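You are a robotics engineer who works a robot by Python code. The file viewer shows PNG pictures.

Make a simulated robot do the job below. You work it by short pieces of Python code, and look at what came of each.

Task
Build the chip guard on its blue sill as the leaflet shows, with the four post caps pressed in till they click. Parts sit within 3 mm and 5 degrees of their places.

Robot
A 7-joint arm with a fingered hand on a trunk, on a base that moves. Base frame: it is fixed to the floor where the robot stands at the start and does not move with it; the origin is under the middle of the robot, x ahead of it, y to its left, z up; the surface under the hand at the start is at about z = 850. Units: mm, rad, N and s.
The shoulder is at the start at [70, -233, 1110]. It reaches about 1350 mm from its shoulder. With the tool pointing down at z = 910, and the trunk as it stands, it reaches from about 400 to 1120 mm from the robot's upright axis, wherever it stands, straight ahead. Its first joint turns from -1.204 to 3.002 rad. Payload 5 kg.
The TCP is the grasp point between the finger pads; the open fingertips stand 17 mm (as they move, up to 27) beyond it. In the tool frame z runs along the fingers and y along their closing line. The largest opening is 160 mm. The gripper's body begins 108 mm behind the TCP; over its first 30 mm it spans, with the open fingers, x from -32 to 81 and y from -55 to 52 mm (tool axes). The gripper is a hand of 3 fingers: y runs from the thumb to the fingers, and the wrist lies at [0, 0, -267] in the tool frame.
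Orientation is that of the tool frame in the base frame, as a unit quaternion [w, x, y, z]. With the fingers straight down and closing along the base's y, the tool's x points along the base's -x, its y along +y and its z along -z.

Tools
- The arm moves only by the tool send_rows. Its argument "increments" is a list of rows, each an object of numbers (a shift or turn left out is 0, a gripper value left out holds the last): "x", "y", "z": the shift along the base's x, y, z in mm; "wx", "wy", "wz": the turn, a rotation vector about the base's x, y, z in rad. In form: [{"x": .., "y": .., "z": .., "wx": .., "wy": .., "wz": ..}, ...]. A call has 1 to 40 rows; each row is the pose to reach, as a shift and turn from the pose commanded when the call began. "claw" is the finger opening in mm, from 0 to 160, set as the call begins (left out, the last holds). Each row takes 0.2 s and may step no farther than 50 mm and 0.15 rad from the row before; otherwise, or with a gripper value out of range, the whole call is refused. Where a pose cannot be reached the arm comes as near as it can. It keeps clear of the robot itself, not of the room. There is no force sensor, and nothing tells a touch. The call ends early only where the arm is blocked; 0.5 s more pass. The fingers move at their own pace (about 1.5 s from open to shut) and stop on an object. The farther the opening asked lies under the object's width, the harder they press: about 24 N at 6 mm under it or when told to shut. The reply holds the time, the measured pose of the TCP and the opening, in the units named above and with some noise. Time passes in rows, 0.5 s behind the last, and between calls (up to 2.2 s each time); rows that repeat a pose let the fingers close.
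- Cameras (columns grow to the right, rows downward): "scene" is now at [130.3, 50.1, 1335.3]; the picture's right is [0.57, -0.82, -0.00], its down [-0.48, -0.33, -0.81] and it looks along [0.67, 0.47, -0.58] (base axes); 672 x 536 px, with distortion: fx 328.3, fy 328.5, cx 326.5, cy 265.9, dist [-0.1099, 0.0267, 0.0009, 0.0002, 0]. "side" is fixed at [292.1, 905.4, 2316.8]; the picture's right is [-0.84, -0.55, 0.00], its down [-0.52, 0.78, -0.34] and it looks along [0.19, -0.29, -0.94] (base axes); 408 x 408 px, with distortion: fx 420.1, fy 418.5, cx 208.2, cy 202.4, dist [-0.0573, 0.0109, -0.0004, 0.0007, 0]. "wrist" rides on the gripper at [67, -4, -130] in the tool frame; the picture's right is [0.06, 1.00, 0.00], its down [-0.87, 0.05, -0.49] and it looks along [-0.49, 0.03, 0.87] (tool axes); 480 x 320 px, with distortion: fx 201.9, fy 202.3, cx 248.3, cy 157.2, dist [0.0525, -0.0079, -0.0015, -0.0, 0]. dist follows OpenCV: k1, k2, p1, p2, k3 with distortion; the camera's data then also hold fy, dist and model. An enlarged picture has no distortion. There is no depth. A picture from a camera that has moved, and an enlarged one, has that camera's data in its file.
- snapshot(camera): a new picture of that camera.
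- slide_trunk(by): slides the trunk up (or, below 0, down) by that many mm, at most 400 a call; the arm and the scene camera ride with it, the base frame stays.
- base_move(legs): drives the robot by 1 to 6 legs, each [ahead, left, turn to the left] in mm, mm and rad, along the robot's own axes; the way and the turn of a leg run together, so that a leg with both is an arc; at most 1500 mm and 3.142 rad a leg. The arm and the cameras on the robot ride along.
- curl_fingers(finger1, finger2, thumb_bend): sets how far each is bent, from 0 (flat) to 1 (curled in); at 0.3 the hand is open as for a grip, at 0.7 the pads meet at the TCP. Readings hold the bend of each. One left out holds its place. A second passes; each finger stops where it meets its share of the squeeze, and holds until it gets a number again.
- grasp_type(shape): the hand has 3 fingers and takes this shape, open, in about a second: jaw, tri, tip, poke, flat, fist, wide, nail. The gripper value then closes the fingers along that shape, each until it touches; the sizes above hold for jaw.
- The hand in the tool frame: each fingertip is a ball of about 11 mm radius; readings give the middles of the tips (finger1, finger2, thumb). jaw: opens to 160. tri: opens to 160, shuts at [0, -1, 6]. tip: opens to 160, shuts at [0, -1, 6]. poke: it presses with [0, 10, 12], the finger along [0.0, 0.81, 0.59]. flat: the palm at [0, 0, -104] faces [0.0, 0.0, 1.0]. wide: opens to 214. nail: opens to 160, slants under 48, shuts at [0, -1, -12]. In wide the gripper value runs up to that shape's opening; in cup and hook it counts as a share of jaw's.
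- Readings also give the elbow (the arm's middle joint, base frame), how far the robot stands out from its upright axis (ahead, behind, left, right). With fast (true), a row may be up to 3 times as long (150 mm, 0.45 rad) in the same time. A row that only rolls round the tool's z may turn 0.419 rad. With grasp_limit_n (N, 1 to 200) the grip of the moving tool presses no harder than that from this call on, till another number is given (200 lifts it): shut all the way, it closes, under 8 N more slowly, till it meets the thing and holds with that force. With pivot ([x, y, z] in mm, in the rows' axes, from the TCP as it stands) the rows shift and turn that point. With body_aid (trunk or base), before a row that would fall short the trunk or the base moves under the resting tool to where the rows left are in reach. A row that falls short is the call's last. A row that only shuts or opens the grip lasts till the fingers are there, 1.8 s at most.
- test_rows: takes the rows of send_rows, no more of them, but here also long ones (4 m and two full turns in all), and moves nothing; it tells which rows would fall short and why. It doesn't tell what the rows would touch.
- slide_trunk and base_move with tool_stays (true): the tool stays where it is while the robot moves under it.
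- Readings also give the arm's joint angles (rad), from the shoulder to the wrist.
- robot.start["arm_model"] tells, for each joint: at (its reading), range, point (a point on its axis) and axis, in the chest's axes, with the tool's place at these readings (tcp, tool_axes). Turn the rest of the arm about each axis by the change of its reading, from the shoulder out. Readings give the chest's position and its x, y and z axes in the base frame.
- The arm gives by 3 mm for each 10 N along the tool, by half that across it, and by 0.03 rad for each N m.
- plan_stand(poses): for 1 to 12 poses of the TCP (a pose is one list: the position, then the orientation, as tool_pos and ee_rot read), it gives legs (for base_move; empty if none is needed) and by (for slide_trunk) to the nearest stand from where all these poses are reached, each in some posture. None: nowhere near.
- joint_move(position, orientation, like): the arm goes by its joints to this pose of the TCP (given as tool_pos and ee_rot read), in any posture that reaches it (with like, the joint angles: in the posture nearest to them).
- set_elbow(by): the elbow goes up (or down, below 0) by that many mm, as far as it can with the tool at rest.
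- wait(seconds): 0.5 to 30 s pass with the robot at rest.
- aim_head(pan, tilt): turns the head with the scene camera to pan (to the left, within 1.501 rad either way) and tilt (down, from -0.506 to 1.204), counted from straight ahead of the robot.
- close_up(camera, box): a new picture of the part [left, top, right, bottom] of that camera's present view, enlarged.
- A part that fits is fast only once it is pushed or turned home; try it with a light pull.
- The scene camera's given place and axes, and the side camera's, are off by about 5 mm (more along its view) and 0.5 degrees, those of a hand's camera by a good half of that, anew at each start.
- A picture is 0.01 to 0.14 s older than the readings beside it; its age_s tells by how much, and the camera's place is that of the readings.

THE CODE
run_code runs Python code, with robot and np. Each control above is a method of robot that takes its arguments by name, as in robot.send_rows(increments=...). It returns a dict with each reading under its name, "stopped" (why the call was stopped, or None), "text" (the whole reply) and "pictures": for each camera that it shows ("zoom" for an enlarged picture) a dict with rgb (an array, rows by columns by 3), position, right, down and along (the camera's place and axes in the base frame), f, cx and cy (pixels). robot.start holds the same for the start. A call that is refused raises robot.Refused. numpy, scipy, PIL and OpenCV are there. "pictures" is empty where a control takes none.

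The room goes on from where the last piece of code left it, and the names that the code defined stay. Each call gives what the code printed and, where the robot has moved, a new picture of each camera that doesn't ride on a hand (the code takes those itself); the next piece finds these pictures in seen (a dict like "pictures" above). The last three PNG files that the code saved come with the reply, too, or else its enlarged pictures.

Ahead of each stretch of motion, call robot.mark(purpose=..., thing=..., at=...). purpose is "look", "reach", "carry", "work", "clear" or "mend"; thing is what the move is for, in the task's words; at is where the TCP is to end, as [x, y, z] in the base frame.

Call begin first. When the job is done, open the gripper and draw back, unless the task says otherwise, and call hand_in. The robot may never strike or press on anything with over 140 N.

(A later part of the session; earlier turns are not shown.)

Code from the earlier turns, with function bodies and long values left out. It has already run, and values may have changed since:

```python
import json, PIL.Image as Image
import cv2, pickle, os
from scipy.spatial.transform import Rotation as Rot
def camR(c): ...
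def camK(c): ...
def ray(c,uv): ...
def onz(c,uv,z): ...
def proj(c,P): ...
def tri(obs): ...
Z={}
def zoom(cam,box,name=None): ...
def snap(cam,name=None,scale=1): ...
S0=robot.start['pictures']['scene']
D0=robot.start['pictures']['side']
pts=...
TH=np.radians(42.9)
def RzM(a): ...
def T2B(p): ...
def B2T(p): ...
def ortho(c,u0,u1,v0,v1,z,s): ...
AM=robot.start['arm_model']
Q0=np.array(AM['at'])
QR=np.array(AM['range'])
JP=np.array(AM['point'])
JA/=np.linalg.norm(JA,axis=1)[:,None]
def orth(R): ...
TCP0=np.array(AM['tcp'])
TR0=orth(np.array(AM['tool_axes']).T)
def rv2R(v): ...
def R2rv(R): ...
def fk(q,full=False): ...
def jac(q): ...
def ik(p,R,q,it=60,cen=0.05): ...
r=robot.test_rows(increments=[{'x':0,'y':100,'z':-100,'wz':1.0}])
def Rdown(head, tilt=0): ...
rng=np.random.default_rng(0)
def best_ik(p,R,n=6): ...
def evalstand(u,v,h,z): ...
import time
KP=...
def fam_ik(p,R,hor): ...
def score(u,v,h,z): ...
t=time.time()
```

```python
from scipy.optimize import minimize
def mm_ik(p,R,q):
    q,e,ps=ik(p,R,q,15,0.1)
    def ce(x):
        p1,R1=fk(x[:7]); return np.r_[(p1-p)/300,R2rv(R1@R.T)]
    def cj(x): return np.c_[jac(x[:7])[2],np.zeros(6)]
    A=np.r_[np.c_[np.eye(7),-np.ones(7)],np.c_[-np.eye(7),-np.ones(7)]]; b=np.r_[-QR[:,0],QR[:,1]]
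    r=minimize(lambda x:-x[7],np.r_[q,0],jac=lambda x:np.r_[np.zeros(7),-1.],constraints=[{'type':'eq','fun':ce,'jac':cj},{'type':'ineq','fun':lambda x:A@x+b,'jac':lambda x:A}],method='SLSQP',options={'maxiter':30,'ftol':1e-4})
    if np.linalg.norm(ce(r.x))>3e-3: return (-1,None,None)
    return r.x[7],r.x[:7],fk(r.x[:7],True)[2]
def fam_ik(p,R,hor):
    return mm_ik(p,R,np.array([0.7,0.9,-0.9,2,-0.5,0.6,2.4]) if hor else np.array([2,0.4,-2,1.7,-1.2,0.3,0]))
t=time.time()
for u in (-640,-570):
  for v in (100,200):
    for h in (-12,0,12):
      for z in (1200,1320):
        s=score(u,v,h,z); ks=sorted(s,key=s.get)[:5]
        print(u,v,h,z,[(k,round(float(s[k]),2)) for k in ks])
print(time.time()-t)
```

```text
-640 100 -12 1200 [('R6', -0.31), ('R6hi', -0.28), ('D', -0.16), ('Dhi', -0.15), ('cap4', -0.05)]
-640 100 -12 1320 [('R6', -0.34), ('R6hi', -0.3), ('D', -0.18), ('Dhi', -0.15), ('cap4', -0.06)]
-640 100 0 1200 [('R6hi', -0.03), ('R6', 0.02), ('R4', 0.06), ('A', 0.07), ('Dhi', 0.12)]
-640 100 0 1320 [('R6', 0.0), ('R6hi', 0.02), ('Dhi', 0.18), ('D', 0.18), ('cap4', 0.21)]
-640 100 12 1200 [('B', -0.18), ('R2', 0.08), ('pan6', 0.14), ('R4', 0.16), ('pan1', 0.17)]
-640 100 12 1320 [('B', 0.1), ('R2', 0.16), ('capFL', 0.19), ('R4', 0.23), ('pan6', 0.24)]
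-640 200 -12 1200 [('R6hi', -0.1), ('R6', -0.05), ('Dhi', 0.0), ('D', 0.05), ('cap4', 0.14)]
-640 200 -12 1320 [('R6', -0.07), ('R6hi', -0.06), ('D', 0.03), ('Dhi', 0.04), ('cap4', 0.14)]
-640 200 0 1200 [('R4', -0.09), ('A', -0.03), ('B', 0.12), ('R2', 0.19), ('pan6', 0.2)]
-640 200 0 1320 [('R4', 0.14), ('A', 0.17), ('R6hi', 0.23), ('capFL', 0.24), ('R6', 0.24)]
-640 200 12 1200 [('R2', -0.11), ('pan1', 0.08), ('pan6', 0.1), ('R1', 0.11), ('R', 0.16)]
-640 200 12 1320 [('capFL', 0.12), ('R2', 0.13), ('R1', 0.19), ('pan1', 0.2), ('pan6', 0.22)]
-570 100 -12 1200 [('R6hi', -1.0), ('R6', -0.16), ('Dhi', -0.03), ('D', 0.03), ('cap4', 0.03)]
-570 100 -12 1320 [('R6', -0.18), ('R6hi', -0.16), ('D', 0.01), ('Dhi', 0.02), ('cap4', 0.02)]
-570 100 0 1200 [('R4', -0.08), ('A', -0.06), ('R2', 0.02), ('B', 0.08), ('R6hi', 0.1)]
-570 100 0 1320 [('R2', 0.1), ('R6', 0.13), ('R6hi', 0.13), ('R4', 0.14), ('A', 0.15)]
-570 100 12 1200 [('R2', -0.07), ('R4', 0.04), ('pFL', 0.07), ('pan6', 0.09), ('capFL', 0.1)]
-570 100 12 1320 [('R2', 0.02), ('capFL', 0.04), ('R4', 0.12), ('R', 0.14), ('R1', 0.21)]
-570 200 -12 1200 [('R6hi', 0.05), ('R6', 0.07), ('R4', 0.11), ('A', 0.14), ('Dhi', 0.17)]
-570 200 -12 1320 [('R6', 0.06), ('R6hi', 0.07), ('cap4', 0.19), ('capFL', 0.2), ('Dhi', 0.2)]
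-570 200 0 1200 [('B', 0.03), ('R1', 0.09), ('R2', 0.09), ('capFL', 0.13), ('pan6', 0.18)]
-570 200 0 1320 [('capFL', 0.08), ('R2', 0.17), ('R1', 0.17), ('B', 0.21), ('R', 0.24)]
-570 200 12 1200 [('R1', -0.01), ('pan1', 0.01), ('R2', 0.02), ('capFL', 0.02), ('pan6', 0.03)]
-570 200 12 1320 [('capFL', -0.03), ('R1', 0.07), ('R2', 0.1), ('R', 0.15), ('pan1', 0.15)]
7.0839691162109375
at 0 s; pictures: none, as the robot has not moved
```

```python
def zat(cam,Pt,name=None,mag=6,c=None,save=True):
    # enlarged picture centred on a table-frame point
    c=c or snap(cam)
    H,W=c['rgb'].shape[:2]
    u,v=proj(c,T2B(Pt))[0]; w=W/mag/2; h=H/mag/2
    u=np.clip(u,w,W-w-1); v=np.clip(v,h,H-h-1)
    z=zoom(cam,[u-w,v-h,u+w,v+h])
    if name:
        Z[name]=z
        if save: Image.fromarray(z['rgb']).save(name+'.png')
    return z
LOC={'sFL':[-75,75,885],'sFR':[-75,-75,885],'sBL':[75,75,885],'sBR':[75,-75,885],'A':[-97,-430,865],'B':[28,-520,865],'C':[295,115,865],'D':[300,295,865],
'R1':[-143,225,860],'R2':[-102,-218,860],'R3':[22,-220,860],'R4':[-146,-393,860],'R5':[165,-33,860],'R6':[222,425,860],'PL':[150,-230,890],'PR':[150,-380,890],'caps':[158,296,865],'sill':[0,0,880]}
for k,p in LOC.items():
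    if k not in('R6',): zat('scene',p,'s0_'+k,c=S0,save=False,mag=4 if k=='sill' else 6)
    zat('side',p,'d0_'+k,c=D0,save=False,mag=5 if k=='sill' else 6)
def show(names,out='a',sc=1):
    ims=[Z[n]['rgb'] if isinstance(n,str) else n for n in names]
    ims=[cv2.resize(i,None,fx=sc,fy=sc,interpolation=cv2.INTER_CUBIC) if sc!=1 else i for i in ims]
    H=max(i.shape[0] for i in ims)
    Image.fromarray(np.hstack([np.pad(i,((0,H-i.shape[0]),(0,0),(0,0))) for i in ims])).save(out+'.png')
show(['s0_A','s0_B'],'a');show(['s0_PL','s0_R2'],'b');show(['d0_C','d0_D','d0_caps'],'c')
```

```text
at 0 s; pictures: a.png, b.png, c.png
```

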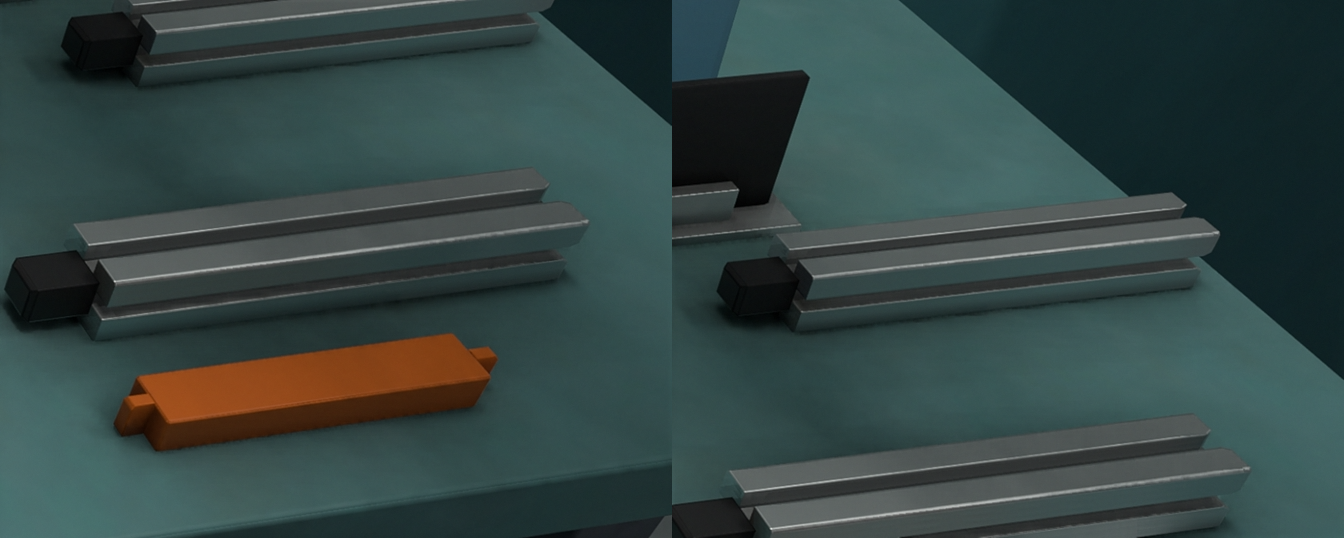

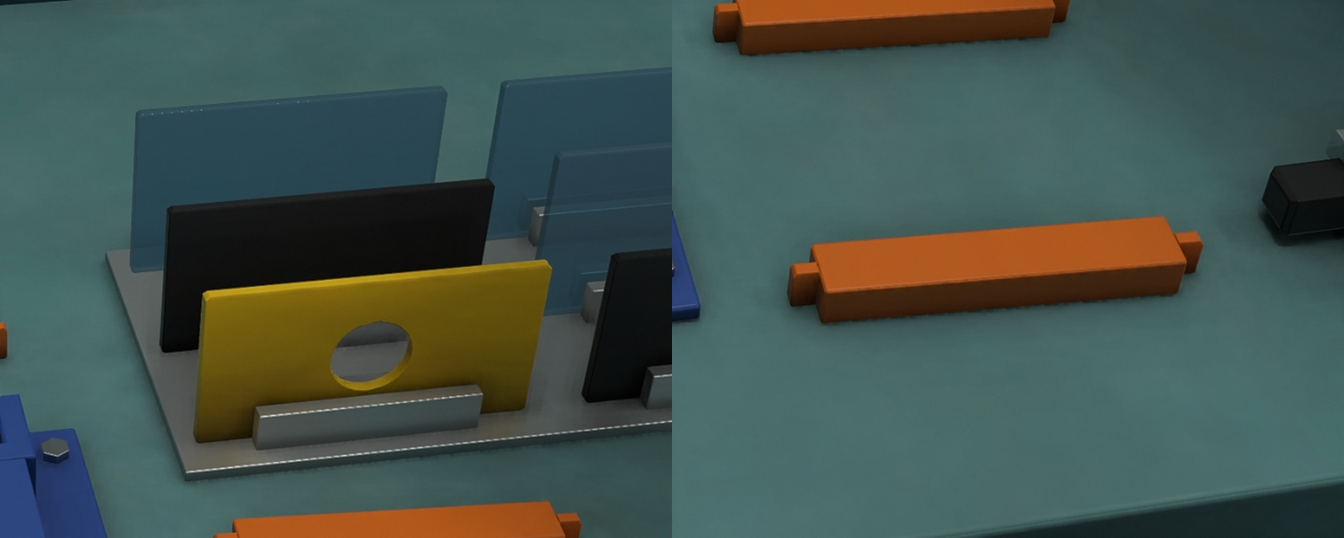

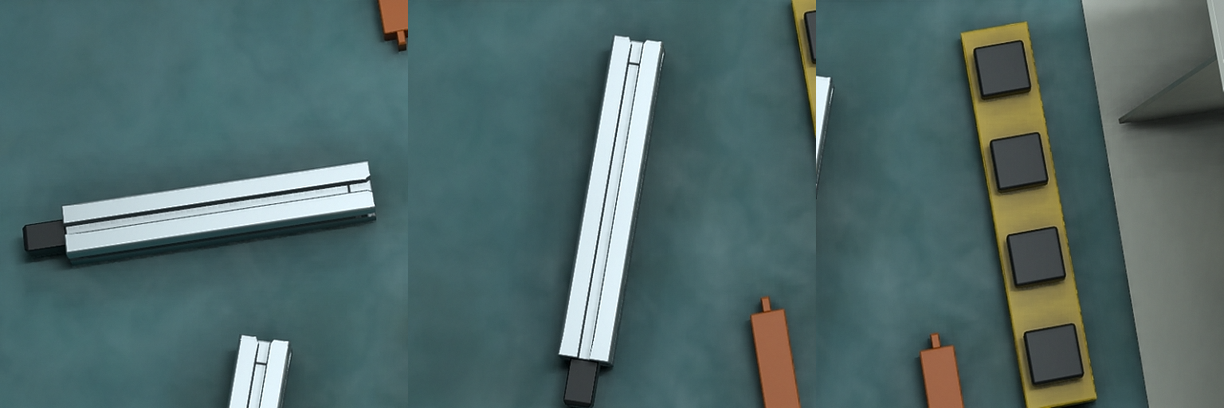

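```python
s=score(-630,180,2,1340); print({k:round(float(v),2) for k,v in s.items()})
tgt=T2B([-630,180,0]); th=TH+np.radians(2)-0.001
d=tgt[:2]-np.array([5.0,-4.8]); V=np.array([[np.sin(th),-(1-np.cos(th))],[1-np.cos(th),np.sin(th)]])/th
leg=np.linalg.solve(V,d); print(leg,th)
robot.mark(purpose='reach',thing='posts behind the sill',at=[280,660,1374])
r=robot.slide_trunk(by=230); print(r['text'])
r=robot.base_move(legs=[[float(leg[0]),float(leg[1]),float(th)]]); print(r['text'])
r=robot.aim_head(pan=-0.36,tilt=0.8); print(r['text'])
last=r
```

```text
{'A': 0.17, 'B': 0.27, 'C': 0.39, 'D': 0.38, 'Dhi': 0.34, 'pFL': 0.44, 'pBL': 0.71, 'pFR': 0.55, 'pBR': 0.76, 'pan1': 0.31, 'pan6': 0.3, 'L': 0.39, 'R': 0.33, 'Bk': 0.37, 'R1': 0.3, 'R2': 0.27, 'R4': 0.15, 'R6': 0.25, 'R6hi': 0.26, 'cap4': 0.37, 'capFL': 0.2}
[-70.75 127.2 ] 0.782652834145454
time: 3.4
tool_pos: [675.2, 163.9, 1373.1]
ee_rot: [0.0, 0.0, 1.0, 0.001]
grip_width: 159.5
shape: jaw
bend: [0.3, 0.3, 0.3]
fingertips: [[14.8, 89.2, 6.2], [-15.1, 90.2, 6.8], [-0.6, -92.3, 5.3]]
joint angles: [2.327, 0.068, -1.778, 1.532, -1.461, 0.756, 1.428]
elbow: [486.2, -232.7, 1720.3]
trunk travel left (down, up): [-730.0, 210.0]
robot x, y, heading: [5.0, -4.8, 0.001]
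stands out: [734.0, 280.0, 280.0, 319.0]
chest position: [6.3, -1.7, 1339.8]
chest axes: [[1.0, 0.0, -0.0045], [0.0, 1.0, 0.0013], [0.0045, -0.0013, 1.0]]
head pan, tilt: [0.607, 0.616]
time: 6.1
tool_pos: [248.4, 680.8, 1374.6]
ee_rot: [-0.001, -0.384, 0.923, 0.0]
grip_width: 159.6
shape: jaw
bend: [0.3, 0.3, 0.3]
fingertips: [[14.8, 90.2, 6.1], [-15.7, 90.1, 5.4], [-0.6, -92.3, 5.3]]
joint angles: [2.327, 0.068, -1.778, 1.532, -1.461, 0.756, 1.428]
elbow: [396.3, 265.6, 1718.4]
trunk travel left (down, up): [-730.0, 210.0]
robot x, y, heading: [-109.9, 87.5, 0.789]
stands out: [733.0, 280.0, 280.0, 320.0]
chest position: [-105.0, 91.2, 1339.7]
chest axes: [[0.705, 0.7092, -0.0045], [-0.7092, 0.705, 0.0019], [0.0045, 0.0019, 1.0]]
head pan, tilt: [0.607, 0.616]
time: 7.7
tool_pos: [247.9, 681.0, 1374.6]
ee_rot: [-0.001, -0.383, 0.924, 0.0]
grip_width: 159.6
shape: jaw
bend: [0.3, 0.3, 0.3]
fingertips: [[14.8, 90.2, 6.1], [-15.7, 90.1, 5.4], [-0.6, -92.3, 5.3]]
joint angles: [2.327, 0.068, -1.778, 1.532, -1.461, 0.757, 1.428]
elbow: [395.1, 263.6, 1720.1]
trunk travel left (down, up): [-730.0, 210.0]
robot x, y, heading: [-109.7, 87.4, 0.787]
stands out: [733.0, 280.0, 280.0, 319.0]
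chest position: [-106.8, 90.1, 1339.5]
chest axes: [[0.7055, 0.7087, -0.0043], [-0.7087, 0.7056, 0.0013], [0.004, 0.0021, 1.0]]
head pan, tilt: [-0.361, 0.799]
at 8 s; pictures: scene, side
```

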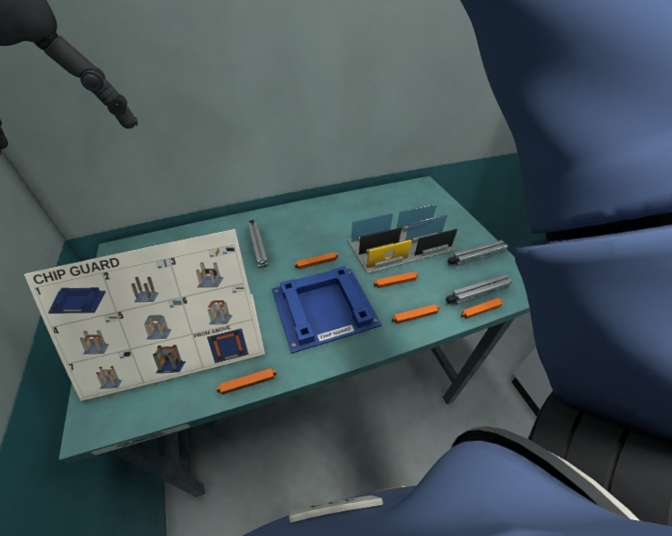

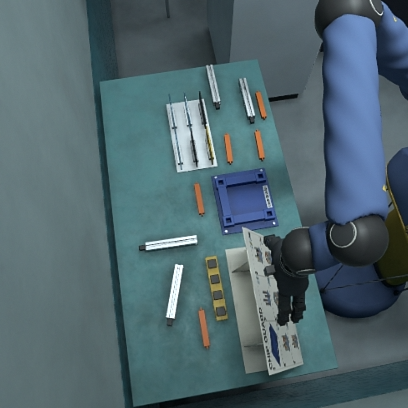

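```python
S1=snap('scene'); D1=snap('side')
print({a:b for a,b in S1.items() if a!='rgb'})
for i in range(4):
    c=snap('scene'); print(c['position'],c['along'].tolist())
for k,p in LOC.items():
    if k not in('R6','caps','D'): zat('scene',p,'s1_'+k,c=S1,save=False)
    if k in('A','B','R4','PR','PL'): zat('side',p,'d0_'+k,c=D0,save=False)
zoom('scene',[20,225,270,405],'a')
show(['s1_sill','s1_C'],'b')
snap('wrist','w1',2);
```

```text
{'position': array([   5.8,  160.4, 1548.8]), 'right': array([ 0.41, -0.91,  0.  ]), 'down': array([-0.66, -0.3 , -0.69]), 'along': array([ 0.63,  0.29, -0.72]), 'f': 328.3, 'cx': 326.5, 'cy': 265.9, 'fy': 328.5, 'dist': array([-0.11,  0.03,  0.  ,  0.  ,  0.  ]), 'model': 'radial', 'age_s': 0.036}
[   5.8  160.4 1548.8] [0.632, 0.2869, -0.7199]
[   5.8  160.4 1548.8] [0.632, 0.2869, -0.7199]
[   5.8  160.4 1548.8] [0.632, 0.2869, -0.7199]
[   5.8  160.4 1548.8] [0.632, 0.2869, -0.7199]
at 8 s; pictures: a.png, b.png, w1.png
```

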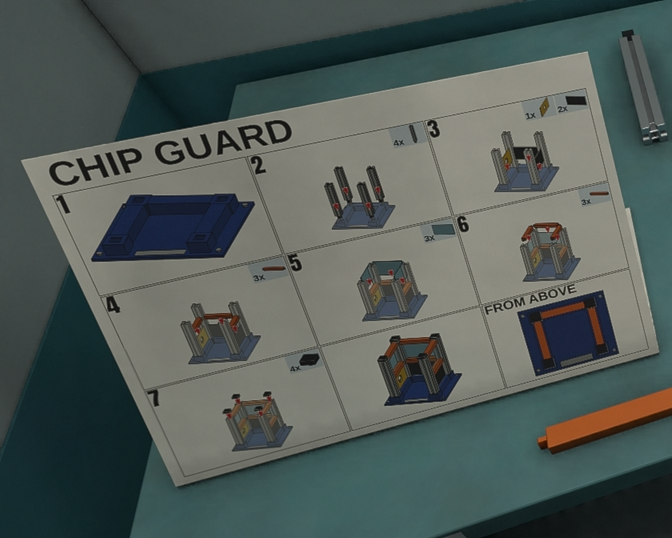

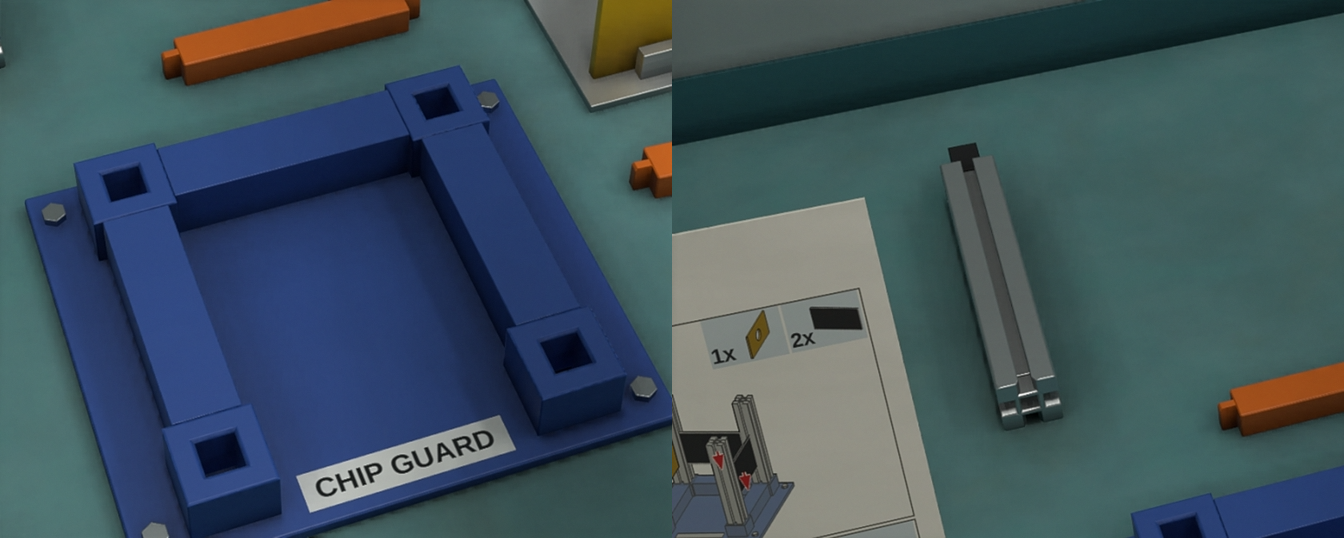

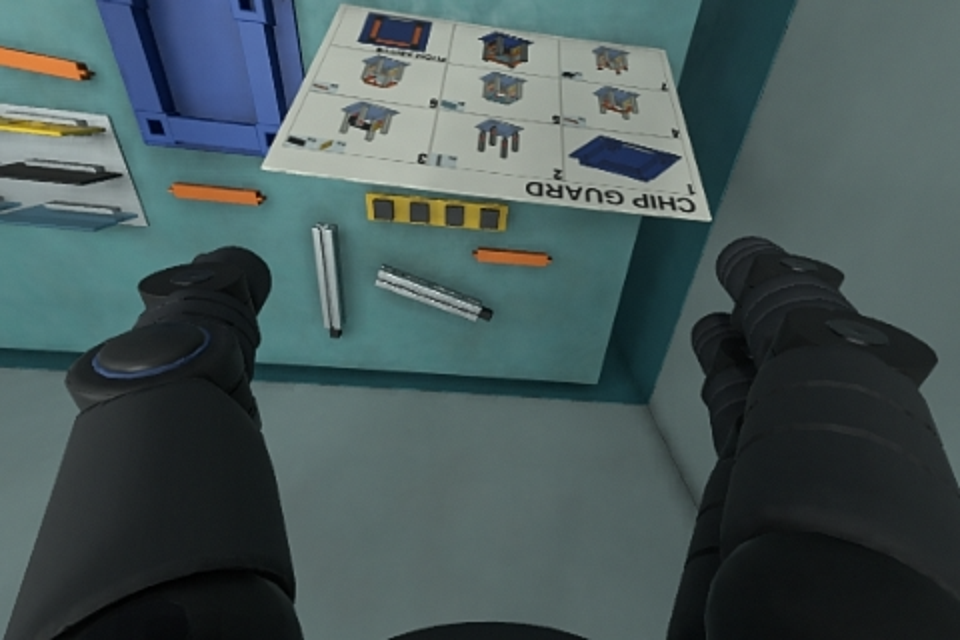

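```python
lib = r'''
from scipy.ndimage import map_coordinates
RT=RzM(TH)
class View:
    def __init__(s,z,cam,frame,name=''):
        s.rgb=z['rgb']; s.cam=cam; s.frame=frame; s.name=name
        s.K=camK(z); s.dist=np.array(z.get('dist',np.zeros(5)),float)
        s.R=camR(z)@RT; s.p=B2T(z['position'])
        g=np.sqrt(z['rgb'].astype(np.float32)/255)*255
        s.img=cv2.GaussianBlur(g,(0,0),0.8); s.mask=None
    def pose(s,P):
        # mount correction (camera axes), then per-frame correction (camera axes)
        R=s.R;p=s.p
        for k in ('cam_'+s.cam,'fr_'+s.cam+'_'+str(s.frame)):
            if k in P:
                c=P[k]; p=p+R.T@c[:3]; R=rv2R(c[3:]*1e-3)@R
        if s.frame==0 and s.cam!='side' and 'base0' in P:
            c=P['base0']; Rb=rv2R(c[3:]*1e-3); o=np.array([-609,47,1110.]); p=Rb@(p-o)+o+c[:3]; R=R@Rb.T
        return R,p
    def proj(s,P,X):
        R,p=s.pose(P); q=(np.reshape(X,(-1,3))-p)@R.T; zz=np.maximum(q[:,2],1.0); x=q[:,0]/zz;y=q[:,1]/zz
        if s.dist.any():
            k1,k2,p1,p2,k3=s.dist; r2=np.minimum(x*x+y*y,4); f=1+k1*r2+k2*r2*r2
            x,y=x*f+2*p1*x*y+p2*(r2+2*x*x),y*f+p1*(r2+2*y*y)+2*p2*x*y
        return np.c_[x*s.K[0,0]+s.K[0,2],y*s.K[1,1]+s.K[1,2]]
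    def ray(s,P,uv):
        R,p=s.pose(P)
        q=cv2.undistortPoints(np.array(uv,float).reshape(-1,1,2),s.K,s.dist).reshape(-1,2)
        v=np.c_[q,np.ones(len(q))]@R; return p,v/np.linalg.norm(v,axis=1)[:,None]
    def onz(s,P,uv,z,ax=2):
        p,v=s.ray(P,uv); return p+v*((z-p[ax])/v[:,ax])[:,None]
def vtri(P,obs):
    A=np.zeros((3,3));b=np.zeros(3);L=[]
    for v,uv in obs:
        p,d=v.ray(P,uv);d=d[0];M=np.eye(3)-np.outer(d,d);A+=M;b+=M@p;L.append((p,d))
    x=np.linalg.solve(A,b); return x,np.array([np.linalg.norm(np.cross(d,x-p)) for p,d in L])
EDG=[]
for a in range(3):
    for s1 in (-1,1):
        for s2 in (-1,1):
            e0=np.zeros(3);e0[(a+1)%3]=s1;e0[(a+2)%3]=s2;e1=e0.copy();e0[a]=-1;e1[a]=1;EDG.append((e0,e1))
EDG=np.array(EDG)
def bx(x0,x1,y0,y1,z0,z1,kind='s'): return (np.array([(x0+x1)/2,(y0+y1)/2,(z0+z1)/2]),np.abs([(x1-x0)/2,(y1-y0)/2,(z1-z0)/2]),kind)
OBJ={}   # name -> (shape function, pose function)
def wboxes(P,n):
    sh,po=OBJ[n]; R,t=po(P); return [(R,R@c+t,h,k) for c,h,k in sh(P)]
def occluded(o,X,boxes,eps=0.25):
    occ=np.zeros(len(X),bool); D=X-o; L=np.linalg.norm(D,axis=1)
    for R,c,h,k in boxes:
        if k in('h','g'): continue
        oo=(o-c)@R; dd=D@R; dd=np.where(np.abs(dd)<1e-9,1e-9,dd); hh=h-eps
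        t1=(-hh-oo)/dd; t2=(hh-oo)/dd
        tn=np.minimum(t1,t2).max(1); tf=np.maximum(t1,t2).min(1)
        occ|=(tn<tf)&(tf>0)&(tn<1)
    return occ
def samples(P,v,n,allb,step=5):
    R,o=v.pose(P); out=[]; H,W=v.rgb.shape[:2]
    bs=wboxes(P,n)
    for bi,(Rb,c,h,k) in enumerate(bs):
        if k=='o': continue
        for e0,e1 in EDG:
            if k=='h' and not(e0[2]==1 and e1[2]==1): continue
            a=c+Rb@(e0*h);b=c+Rb@(e1*h)
            if min((a-o)@R[2],(b-o)@R[2])<15: continue
            uv=v.proj(P,[a,b]); Lp=np.linalg.norm(uv[1]-uv[0]); Lm=np.linalg.norm(b-a)
            if Lp<8: continue
            m=int(np.clip(Lp/step,2,40 if Lp<700 else 100)); g=min(0.3,max(1.2/Lm,3/Lp))
            for t in np.linspace(g,1-g,m): out.append(np.r_[bi,e0+(e1-e0)*t,(e1-e0)/2])
    if not out: return None
    out=np.array(out); X=spts(bs,out); uv=v.proj(P,X)
    ok=(uv[:,0]>4)&(uv[:,0]<W-5)&(uv[:,1]>4)&(uv[:,1]<H-5)
    out=out[ok];X=X[ok];uv=uv[ok]
    if not len(out): return None
    ok=~occluded(o,X,allb)
    if v.mask is not None: ok&=~v.mask[uv[:,1].astype(int),uv[:,0].astype(int)]
    out=out[ok];X=X[ok];uv=uv[ok]
    if not len(out): return None
    d=v.proj(P,X+0.5*out[:,4:7]@bs[0][0].T)-uv; d/=np.linalg.norm(d,axis=1)[:,None]
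    return out,uv,np.c_[-d[:,1],d[:,0]],v.K[0,0]/((X-o)@R[2])
def spts(bs,S):
    i=S[:,0].astype(int); C=np.array([b[1] for b in bs])[i]; Hh=np.array([b[2] for b in bs])[i]
    return C+(S[:,1:4]*Hh)@bs[0][0].T
def match(v,uv,nr,rng,thr=2.0):
    m=int(np.ceil(rng.max()))+2; ts=np.arange(-m,m+.01,0.5); tg=np.c_[nr[:,1],-nr[:,0]]
    pr=0
    for k in(-1.5,0,1.5):
        Q=uv[:,None]+nr[:,None]*ts[None,:,None]+k*tg[:,None]
        pr=pr+cv2.remap(v.img,Q[...,0].astype(np.float32),Q[...,1].astype(np.float32),cv2.INTER_LINEAR,borderMode=cv2.BORDER_REPLICATE)/3
    g=np.linalg.norm(pr[:,2:]-pr[:,:-2],axis=2); t=ts[1:-1]
    pk=(g[:,1:-1]>=g[:,2:])&(g[:,1:-1]>g[:,:-2])&(np.abs(t[1:-1])[None]<=rng[:,None])
    sc=np.sqrt(g[:,1:-1])*pk*np.exp(-0.5*(t[1:-1][None]/(0.8*rng[:,None]))**2)
    j=sc.argmax(1)+1; i=np.arange(len(uv)); ok=(sc.max(1)>0)&(g[i,j]>thr)
    a,b,c=g[i,j-1],g[i,j],g[i,j+1]; off=t[j]+0.25*(a-c)/np.minimum(a-2*b+c,-1e-6)
    return ok,uv+nr*off[:,None],b
def gather(P,views,names,rmm,thr=2.0):
    allb=[b for n in OBJ for b in wboxes(P,n)]; M=[]
    for v in views:
        for n in names:
            if getattr(v,'only',None) is not None and n not in v.only: continue
            s=samples(P,v,n,allb)
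            if s is None: continue
            S,uv,nr,ppm=s; ok,q,g=match(v,uv,nr,np.maximum(rmm*ppm,1.5),thr)
            if ok.sum()>3: M.append((v,n,S[ok],q[ok],nr[ok],np.minimum(g[ok]/8,1)**.5/np.hypot(0.5,0.22*ppm[ok])))
    return M
def resid(P,M):
    cache={}; out=[]
    for v,n,S,q,nr,w in M:
        if n not in cache: cache[n]=wboxes(P,n)
        out.append(((v.proj(P,spts(cache[n],S))-q)*nr).sum(1)*w)
    return out
def fit(P,views,names,free,rmms=(3,2,1.2,0.8),prior=None,thr=2.0,verbose=True,extra=None):
    # free: {param: sigma array (0 = fixed)}; prior: {param: mean}
    idx=[(k,i) for k,sg in free.items() for i in range(len(P[k])) if np.broadcast_to(sg,len(P[k]))[i]>0]
    sig=np.array([np.broadcast_to(free[k],len(P[k]))[i] for k,i in idx],float)
    mu=np.array([(prior[k] if prior and k in prior else (0*P[k] if k[:3] in('cam','fr_','bas') else P[k]))[i] for k,i in idx],float)
    for rmm in rmms:
        M=gather(P,views,names,rmm,thr)
        if not M: print('no edges'); return
        def F():
            r=resid(P,M)
            if extra: r=r+[extra(P)]
            return np.concatenate(r)
        r0=F(); J=np.zeros((len(r0),len(idx)))
        for j,(k,i) in enumerate(idx):
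            P[k][i]+=0.02; J[:,j]=(F()-r0)/0.02; P[k][i]-=0.02
        x=np.array([P[k][i] for k,i in idx]); dx=np.zeros(len(idx)); ne=len(extra(P)) if extra else 0
        for it in range(12):
            r=r0+J@dx; c=max(1.0,rmm*1.2*(0.75**it)); w=0.15/(1+(r/c)**2)
            if ne: w[-ne:]=1
            A=(J.T*w)@J+np.diag(1/sig**2); dx=np.linalg.solve(A,-(J.T*w)@r0-(x-mu)/sig**2)
        for j,(k,i) in enumerate(idx): P[k][i]+=dx[j]
    r=F(); sd=np.sqrt(np.diag(np.linalg.inv(A)))
    if verbose:
        print('n',len(r),'med',round(float(np.median(np.abs(r))),2))
        for k in free:
            if verbose==2 or k[:3]!='fr_': print(' ',k,P[k],'+-',np.array([sd[j] for j,(kk,i) in enumerate(idx) if kk==k]))
    return M
def overlay(P,v,names=None,sc=1,M=None):
    allb=[b for n in OBJ for b in wboxes(P,n)]
    im=cv2.resize((np.sqrt(v.rgb/255.)*255).astype(np.uint8),None,fx=sc,fy=sc,interpolation=cv2.INTER_CUBIC)
    for n in names or OBJ:
        s=samples(P,v,n,allb,step=3)
        if s is None: continue
        for u in (s[1]+0.5)*sc-0.5: cv2.circle(im,(int(u[0]*16),int(u[1]*16)),14,(255,0,0) if n[0]!='R' else (0,0,255),-1,cv2.LINE_AA,4)
    return im
def pose6(k,R0=np.eye(3)):
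    return lambda P:(rv2R(np.radians([P[k][3],P[k][4],0]))@RzM(np.radians(P[k][5]))@R0,P[k][:3])
def flat(k,hf,R0=np.eye(3)):
    return lambda P:(RzM(np.radians(P[k][2]))@R0,np.array([P[k][0],P[k][1],P['zt'][0]+hf(P)]))
def sh_sill(P):
    a,b,blk,hole,ht,pu,pv,pt,ww=P['dsill']; L=[bx(-pu,pu,-pv,pv,0,pt)]
    for x in(-a,a):
        for y in(-b,b): L+=[bx(x-blk,x+blk,y-blk,y+blk,pt,ht),bx(x-hole,x+hole,y-hole,y+hole,pt,ht,'h')]
    L+=[bx(a-ww,a+ww,-b+blk,b-blk,pt,ht),bx(-a+blk,a-blk,b-ww,b+ww,pt,ht),bx(-a+blk,a-blk,-b-ww,-b+ww,pt,ht)]
    return L
def sh_post(P):
    # z from the shoulder (0) to the top (L)
    w,s,c,L,t,lt=P['dpost']
    return [bx(i*s,i*w,j*s,j*w,0,L) for i in(-1,1) for j in(-1,1)]+[bx(-c,c,-c,c,0,L,'o'),bx(-t,t,-t,t,-lt,0)]
def sh_rail(P):
    # x along the rail, z up, origin in the middle of the body
    l,w,h,tl,tw,t0,t1=P['drail']
    return [bx(-l,l,-w,w,-h,h),bx(l,tl,-tw,tw,t0,t1),bx(-tl,-l,-tw,tw,t0,t1)]
def sh_pan(P):
    l,t,h=P['dpan']; return [bx(-l,l,-t,t,0,h)]
def sh_glass(P):
    l,t,h=P['dglass']; return [bx(-l,l,-t,t,0,h,'g')]
def sh_cap(P):
    w,h=P['dcap'][:2]; return [bx(-w,w,-w,w,0,h)]
'''
open('lib.py','w').write(lib); exec(lib)
A_=lambda *a:np.array(a,float)
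V={}
for k in Z:
    if k[:3] in('s0_','s1_'): V[k]=View(Z[k],'scene',int(k[1]),k)
    if k[:3]=='d0_': V[k]=View(Z[k],'side',0,k)
V['w0']=View(Z['w0'],'wrist',0,'w0'); V['w1']=View(Z['w1'],'wrist',1,'w1')
P={'cam_scene':np.zeros(6),'cam_side':np.zeros(6),'cam_wrist':np.zeros(6),'zt':A_(850)}
v=V['s1_sill']
print(v.onz(P,[(219,453),(567,350),(125,182),(437,102)],884))
print(v.onz(P,[(163,425),(250,404),(280,479),(189,503),(195,439),(235,429),(246,467),(204,478)],884))
print(v.onz(P,[(26,199),(494,79)],857), v.onz(P,[(194,538),(539,435)],857))
v=View(Z['sill_s'],'scene',0); print(v.onz(P,[pts[k][0] for k in('FL','FR','BL','BR')],884)); print(v.onz(P,[(40,495),(622,421),(75,156),(530,109)],857))
v=View(Z['sill_d'],'side',0); print(v.onz(P,[pts[k][1] for k in('FL','FR','BL','BR')],884))
```

```text
[[-74.88  74.9  884.  ]
 [-72.61 -76.07 884.  ]
 [ 75.01  76.39 884.  ]
 [ 76.68 -73.43 884.  ]]
[[-55.07  92.74 884.  ]
 [-56.51  56.63 884.  ]
 [-93.99  55.35 884.  ]
 [-93.08  92.19 884.  ]
 [-65.54  82.25 884.  ]
 [-66.08  65.74 884.  ]
 [-84.49  66.52 884.  ]
 [-84.07  83.64 884.  ]]
[[ 102.64  118.99  857.  ]
 [ 105.54 -114.79  857.  ]] [[-92.82  91.72 857.  ]
 [-91.66 -57.73 857.  ]]
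[[-75.41  75.07 884.  ]
 [-73.64 -74.98 884.  ]
 [ 74.78  76.97 884.  ]
 [ 76.64 -72.4  884.  ]]
[[-104.89  117.08  857.  ]
 [-102.49 -117.46  857.  ]
 [ 101.71  120.73  857.  ]
 [ 105.54 -114.83  857.  ]]
[[-74.49  72.65 884.  ]
 [-75.89 -77.21 884.  ]
 [ 75.17  73.49 884.  ]
 [ 76.02 -76.63 884.  ]]
at 8 s; pictures: none, as the robot has not moved
```

```python
P['dsill']=A_(75,75,19,8.7,34,104,118,6,15); P['sill']=A_(1,0.5,0.6)
OBJ['sill']=(sh_sill,flat('sill',lambda P:0))
P['dpost']=A_(15,4,7,180,8,24); P['drail']=A_(59,10,8,66,2.5,-6,6); P['dpan']=A_(66,2.5,70); P['dglass']=A_(66,2.5,70); P['dcap']=A_(15,10)
RP=rv2R([0,np.pi/2,0])  # post z -> x
# shoulder position from the top face in the side zooms
def two(vn,a,b,z):
    q=V[vn].onz(P,[a,b],z); d=q[1]-q[0]; print(vn,q[0],q[1],np.linalg.norm(d).round(1),np.degrees(np.arctan2(d[1],d[0])).round(2)); return q
qC=two('d0_C',(65.5,231.5),(371,185),880); qD=two('d0_D',(176.5,358.5),(231.5,39),880)
qA=two('s0_A',(94,254),(562,192),880); qB=two('s0_B',(123,254),(525,208),880)
two('d0_caps',(187,68),(238,354),872)
two('s0_R2',(143,267),(502,240),866)
two('s0_PL',(204,292),(549,262),924);two('s0_PL',(166,208),(491,181),924);two('s0_PL',(137,112),(445,88),924)
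show(['d0_A','d0_B','d0_R6'],'a'); show(['d0_PL','d0_PR','d0_R1'],'b'); show(['s1_PL','s1_PR'],'c')
```

```text
d0_C [378.02 120.21 880.  ] [196.15 122.09 880.  ] 181.9 179.41
d0_D [326.29 376.6  880.  ] [270.18 202.76 880.  ] 182.7 -107.89
s0_A [ -93.63 -338.97  880.  ] [ -89.67 -523.44  880.  ] 184.5 -88.77
s0_B [  32.36 -426.56  880.  ] [  36.67 -611.75  880.  ] 185.2 -88.67
d0_caps [157.52 215.9  872.  ] [156.68 381.48 872.  ] 165.6 90.29
s0_R2 [ -99.04 -155.62  866.  ] [-105.   -273.39  866.  ] 117.9 -92.9
s0_PL [  96.  -161.4  924. ] [  96.36 -295.83  924.  ] 134.4 -89.85
s0_PL [ 155.45 -159.61  924.  ] [ 156.16 -294.28  924.  ] 134.7 -89.7
s0_PL [ 232.92 -163.4   924.  ] [ 233.89 -301.15  924.  ] 137.8 -89.6
at 8 s; pictures: a.png, b.png, c.png
```

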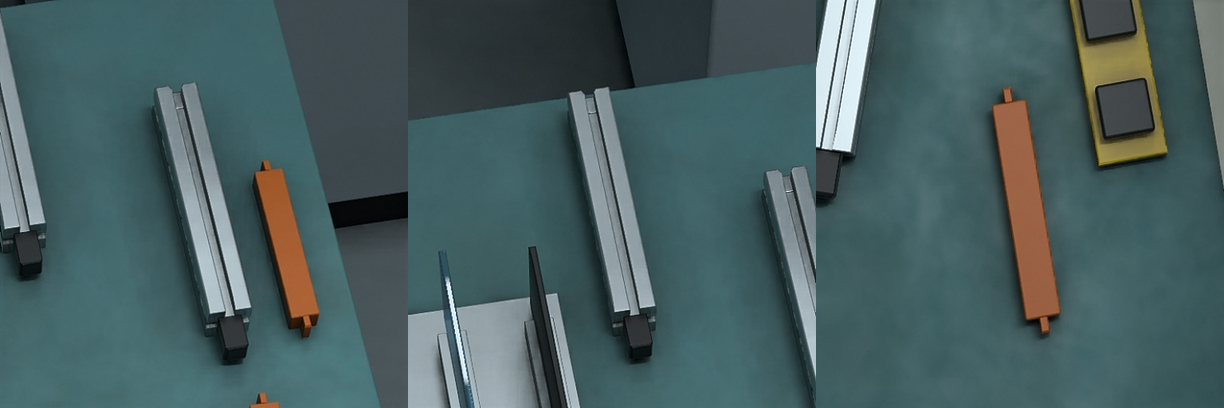

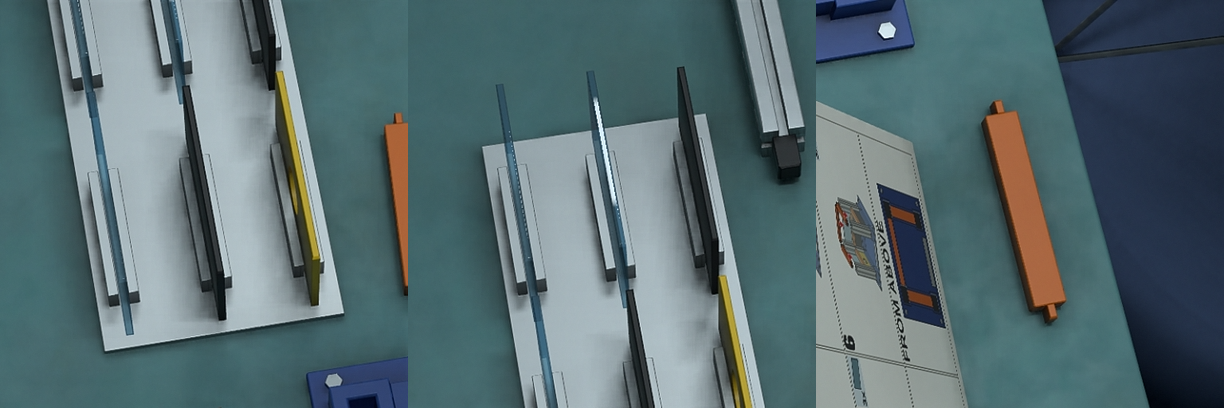

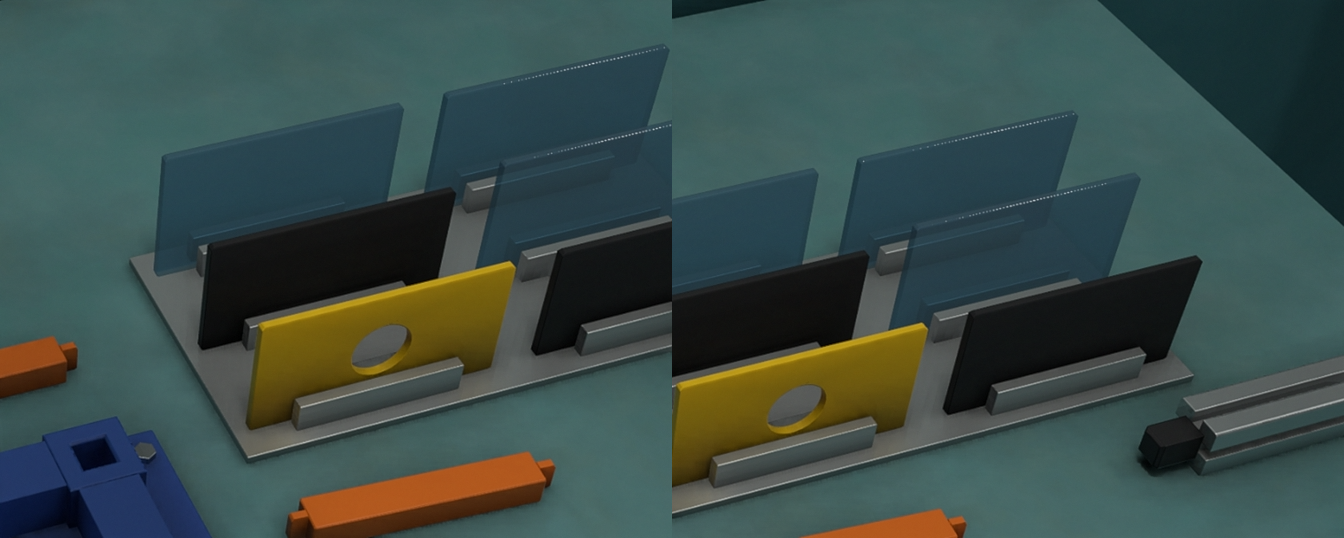

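```python
P['dpost']=A_(15,4,7,182,8,24);P['dglass']=A_(66.5,2.5,80);P['dpan']=A_(66.5,2.5,70)
for n,p in dict(A=(-93.6,-339.5,-88.8),B=(32.4,-427,-88.7),C=(378,122,179.8),D=(326.3,378,-107.5)).items():
    P[n]=A_(*p); OBJ[n]=(sh_post,flat(n,lambda P:P['dpost'][0],RP))
# rails from orange blobs
def blob(v,seed,z):
    a=v.rgb.astype(float); m=((a[...,0]>1.35*a[...,1])&(a[...,0]>1.6*a[...,2])&(a[...,0]>50)).astype(np.uint8)
    n,lab,st,cen=cv2.connectedComponentsWithStats(m); u=v.proj(P,seed)[0]
    i=1+np.argmin(np.linalg.norm(cen[1:]-u,axis=1)+1e4*(st[1:,4]<500)); yy,xx=np.nonzero(lab==i)
    X=v.onz(P,np.c_[xx,yy],z)[:,:2]; (c,wh,an)=cv2.minAreaRect(X.astype(np.float32)); c=X.mean(0)
    e=np.linalg.eigh(np.cov(X.T))[1][:,1]; e*=np.sign(e[1]); return A_(c[0],c[1],np.degrees(np.arctan2(e[1],e[0])))
for n in['R1','R2','R3','R4','R5','R6']:
    print(n,blob(V['d0_'+n],LOC[n],858), None if n=='R6' else (blob(V['s0_'+n],LOC[n],858),blob(V['s1_'+n],LOC[n],858)))
    P[n]=blob(V[('d0_' if n=='R6' else 's1_')+n],LOC[n],858); OBJ[n]=(sh_rail,flat(n,lambda P:P['drail'][2]))
P['hrack']=A_(4)
for n,p in dict(Y=(96,-228.5),K1=(156,-227),K2=(97.5,-378),G1=(216,-226),G2=(158,-377),G3=(218,-376)).items():
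    P[n]=A_(p[0],p[1],90.5); OBJ[n]=(sh_glass if n[0]=='G' else sh_pan,flat(n,lambda P:P['hrack'][0]))
sv=[V[k] for k in V if k[0]=='s']
show([overlay(P,V['s1_sill']),overlay(P,V['s1_PR'])],'a');show([overlay(P,V['s0_A']),overlay(P,V['s1_A'])],'b');show([overlay(P,V['s0_PL']),overlay(P,V['s1_C'])],'c')
```

```text
R1 [-146.13  226.48   90.64] (array([-141.72,  233.87,   91.22]), array([-142.89,  230.43,   90.99]))
R2 [-105.02 -219.59   87.25] (array([-100.82, -216.64,   88.  ]), array([-100.88, -216.76,   87.92]))
R3 [  18.18 -225.04   86.16] (array([  21.99, -220.58,   87.12]), array([  21.9 , -220.77,   87.07]))
R4 [-149.09 -397.68   90.48] (array([-143.69, -395.89,   91.81]), array([-143.36, -395.05,   91.58]))
R5 [163.75 -35.58  90.46] (array([166.15, -29.05,  90.79]), array([166.16, -29.53,  91.33]))
R6 [221.51 425.99  90.19] None
at 8 s; pictures: a.png, b.png, c.png
```

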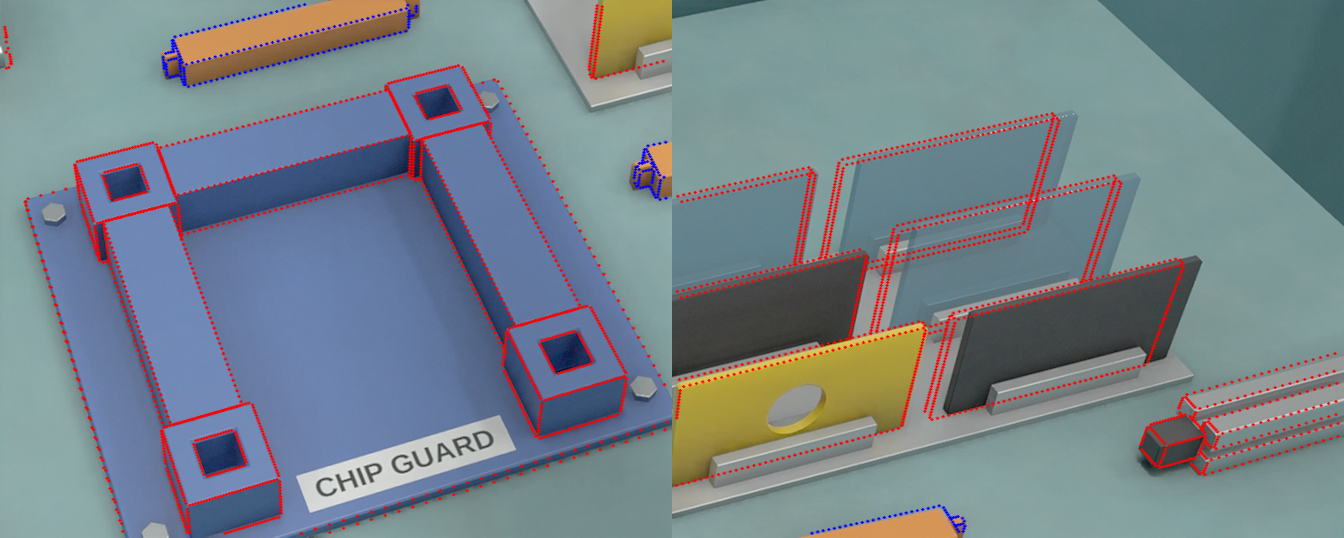

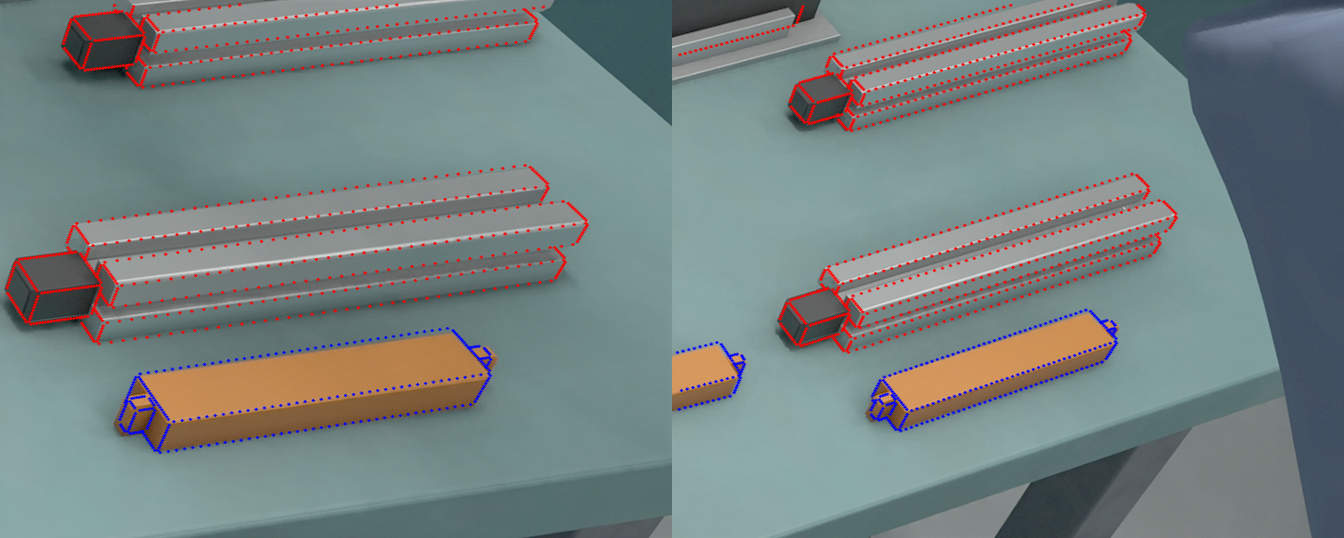

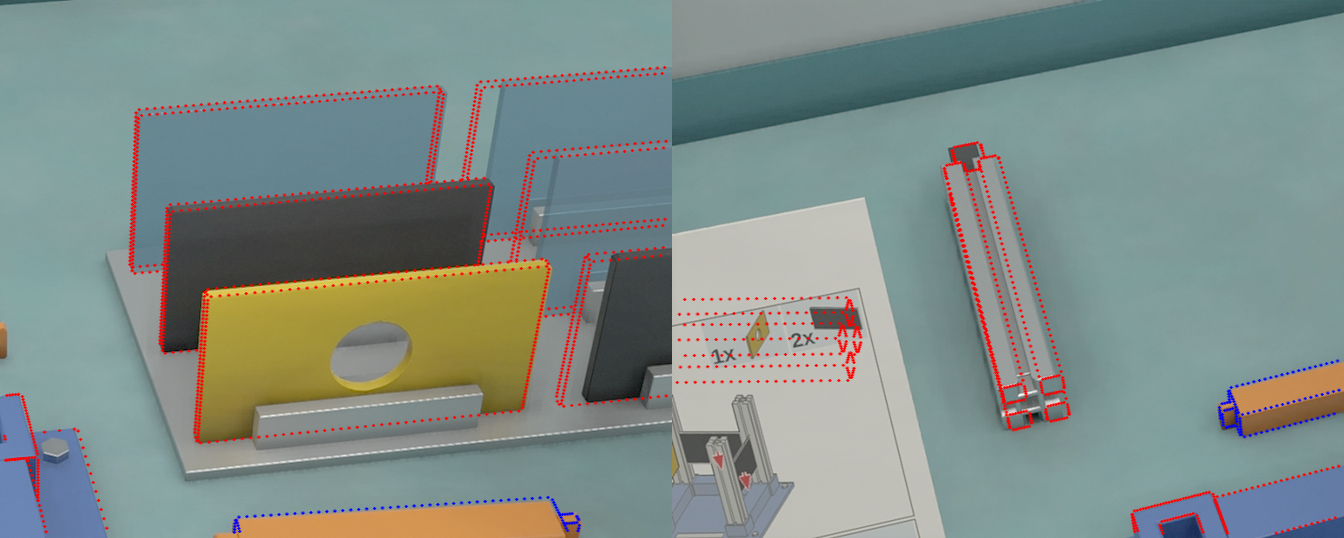

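```python
for n in('K2','G2','G3'): P[n][1]-=11.5
P['C'][1]+=2; P['drail']=A_(59,10,8,67.5,2.5,-7,6); P['dpost'][1]=4.5
la=np.arctan2(58+85,1118-850)
OBJ['leaf']=(lambda P:[bx(-3,3,0,415,0,306,'o')],lambda P:(rv2R([0,la,0]),A_(-85,175,850)))
OBJ['leafbase']=(lambda P:[bx(-85,110,175,590,0,3,'o')],lambda P:(np.eye(3),A_(0,0,850)))
OBJ['rack']=(lambda P:[bx(u-10,u+10,v-45,v+45,0,20,'o') for u in(96.5,156.5,216.5) for v in(-228,-388)],lambda P:(np.eye(3),A_(0,0,850)))
names=['sill','A','B','C','R1','R2','R3','R4','R5','Y','K1','K2','G1','G2','G3']
P['base0']=np.zeros(6)
free={n:[5,5,2] for n in names}
t=time.time()
M=fit(P,sv,names,free,rmms=(4,2.5),verbose=False)
free.update(dsill=[.3,.3,2,2,3,3,3,3,2],dpost=[1,1,0,3,1,3],drail=2,dpan=2,dglass=2,hrack=2,zt=5,base0=[3,3,1,1,1,3])
M=fit(P,sv,names,free,rmms=(2.5,1.5,1,0.8)); print(time.time()-t)
show([overlay(P,V['s1_sill']),overlay(P,V['s1_PR'])],'a');show([overlay(P,V['s0_A']),overlay(P,V['s0_R2'])],'b');show([overlay(P,V['d0_sill']),overlay(P,V['d0_A']),overlay(P,V['d0_C'])],'c')
```

```text
n 24403 med 0.41
  sill [1.19 0.8  0.83] +- [0.7  0.22 0.01]
  A [ -93.48 -337.73  -89.15] +- [0.56 0.7  0.02]
  B [  30.77 -423.95  -89.26] +- [0.74 0.82 0.03]
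  C [377.39 124.28 179.58] +- [1.23 0.09 0.03]
  R1 [-145.43  228.54   91.1 ] +- [0.49 0.12 0.06]
  R2 [-101.65 -215.02   87.54] +- [0.55 0.53 0.05]
  R3 [  20.94 -219.07   86.49] +- [0.72 0.53 0.05]
  R4 [-144.14 -393.55   90.88] +- [0.49 0.78 0.05]
  R5 [164.66 -29.43  90.83] +- [0.92 0.27 0.06]
  Y [  94.14 -227.89   90.78] +- [0.83 0.55 0.06]
  K1 [ 154.01 -226.99   90.68] +- [0.92 0.55 0.08]
  K2 [  96.13 -387.69   90.76] +- [0.84 0.77 0.06]
  G1 [ 213.99 -226.14   90.77] +- [1.   0.55 0.1 ]
  G2 [ 155.99 -386.8    90.86] +- [0.92 0.78 0.09]
  G3 [ 216.07 -386.02   90.81] +- [1.01 0.77 0.09]
  dsill [ 75.21  75.04  18.82   8.33  32.18 104.5  117.64   5.66  14.84] +- [0.11 0.11 0.03 0.04 0.11 0.16 0.17 0.1  0.03]
  dpost [ 14.77   3.41   7.   182.51   8.05  23.31] +- [0.03 0.03 0.29 0.03 0.1 ]
  drail [58.74  9.9   7.3  67.13  2.14 -7.62  7.8 ] +- [0.09 0.03 0.03 0.11 0.04 0.11 0.06]
  dpan [67.22  2.08 69.18] +- [0.11 0.03 0.13]
  dglass [67.21  2.33 79.2 ] +- [0.12 0.04 0.16]
  hrack [4.38] +- [0.16]
  zt [851.41] +- [0.97]
  base0 [ 1.   -0.79 -1.16  0.53 -0.56  0.39] +- [0.07 0.27 0.35 0.17 0.23 0.15]
91.48249387741089
at 8 s; pictures: a.png, b.png, c.png
```

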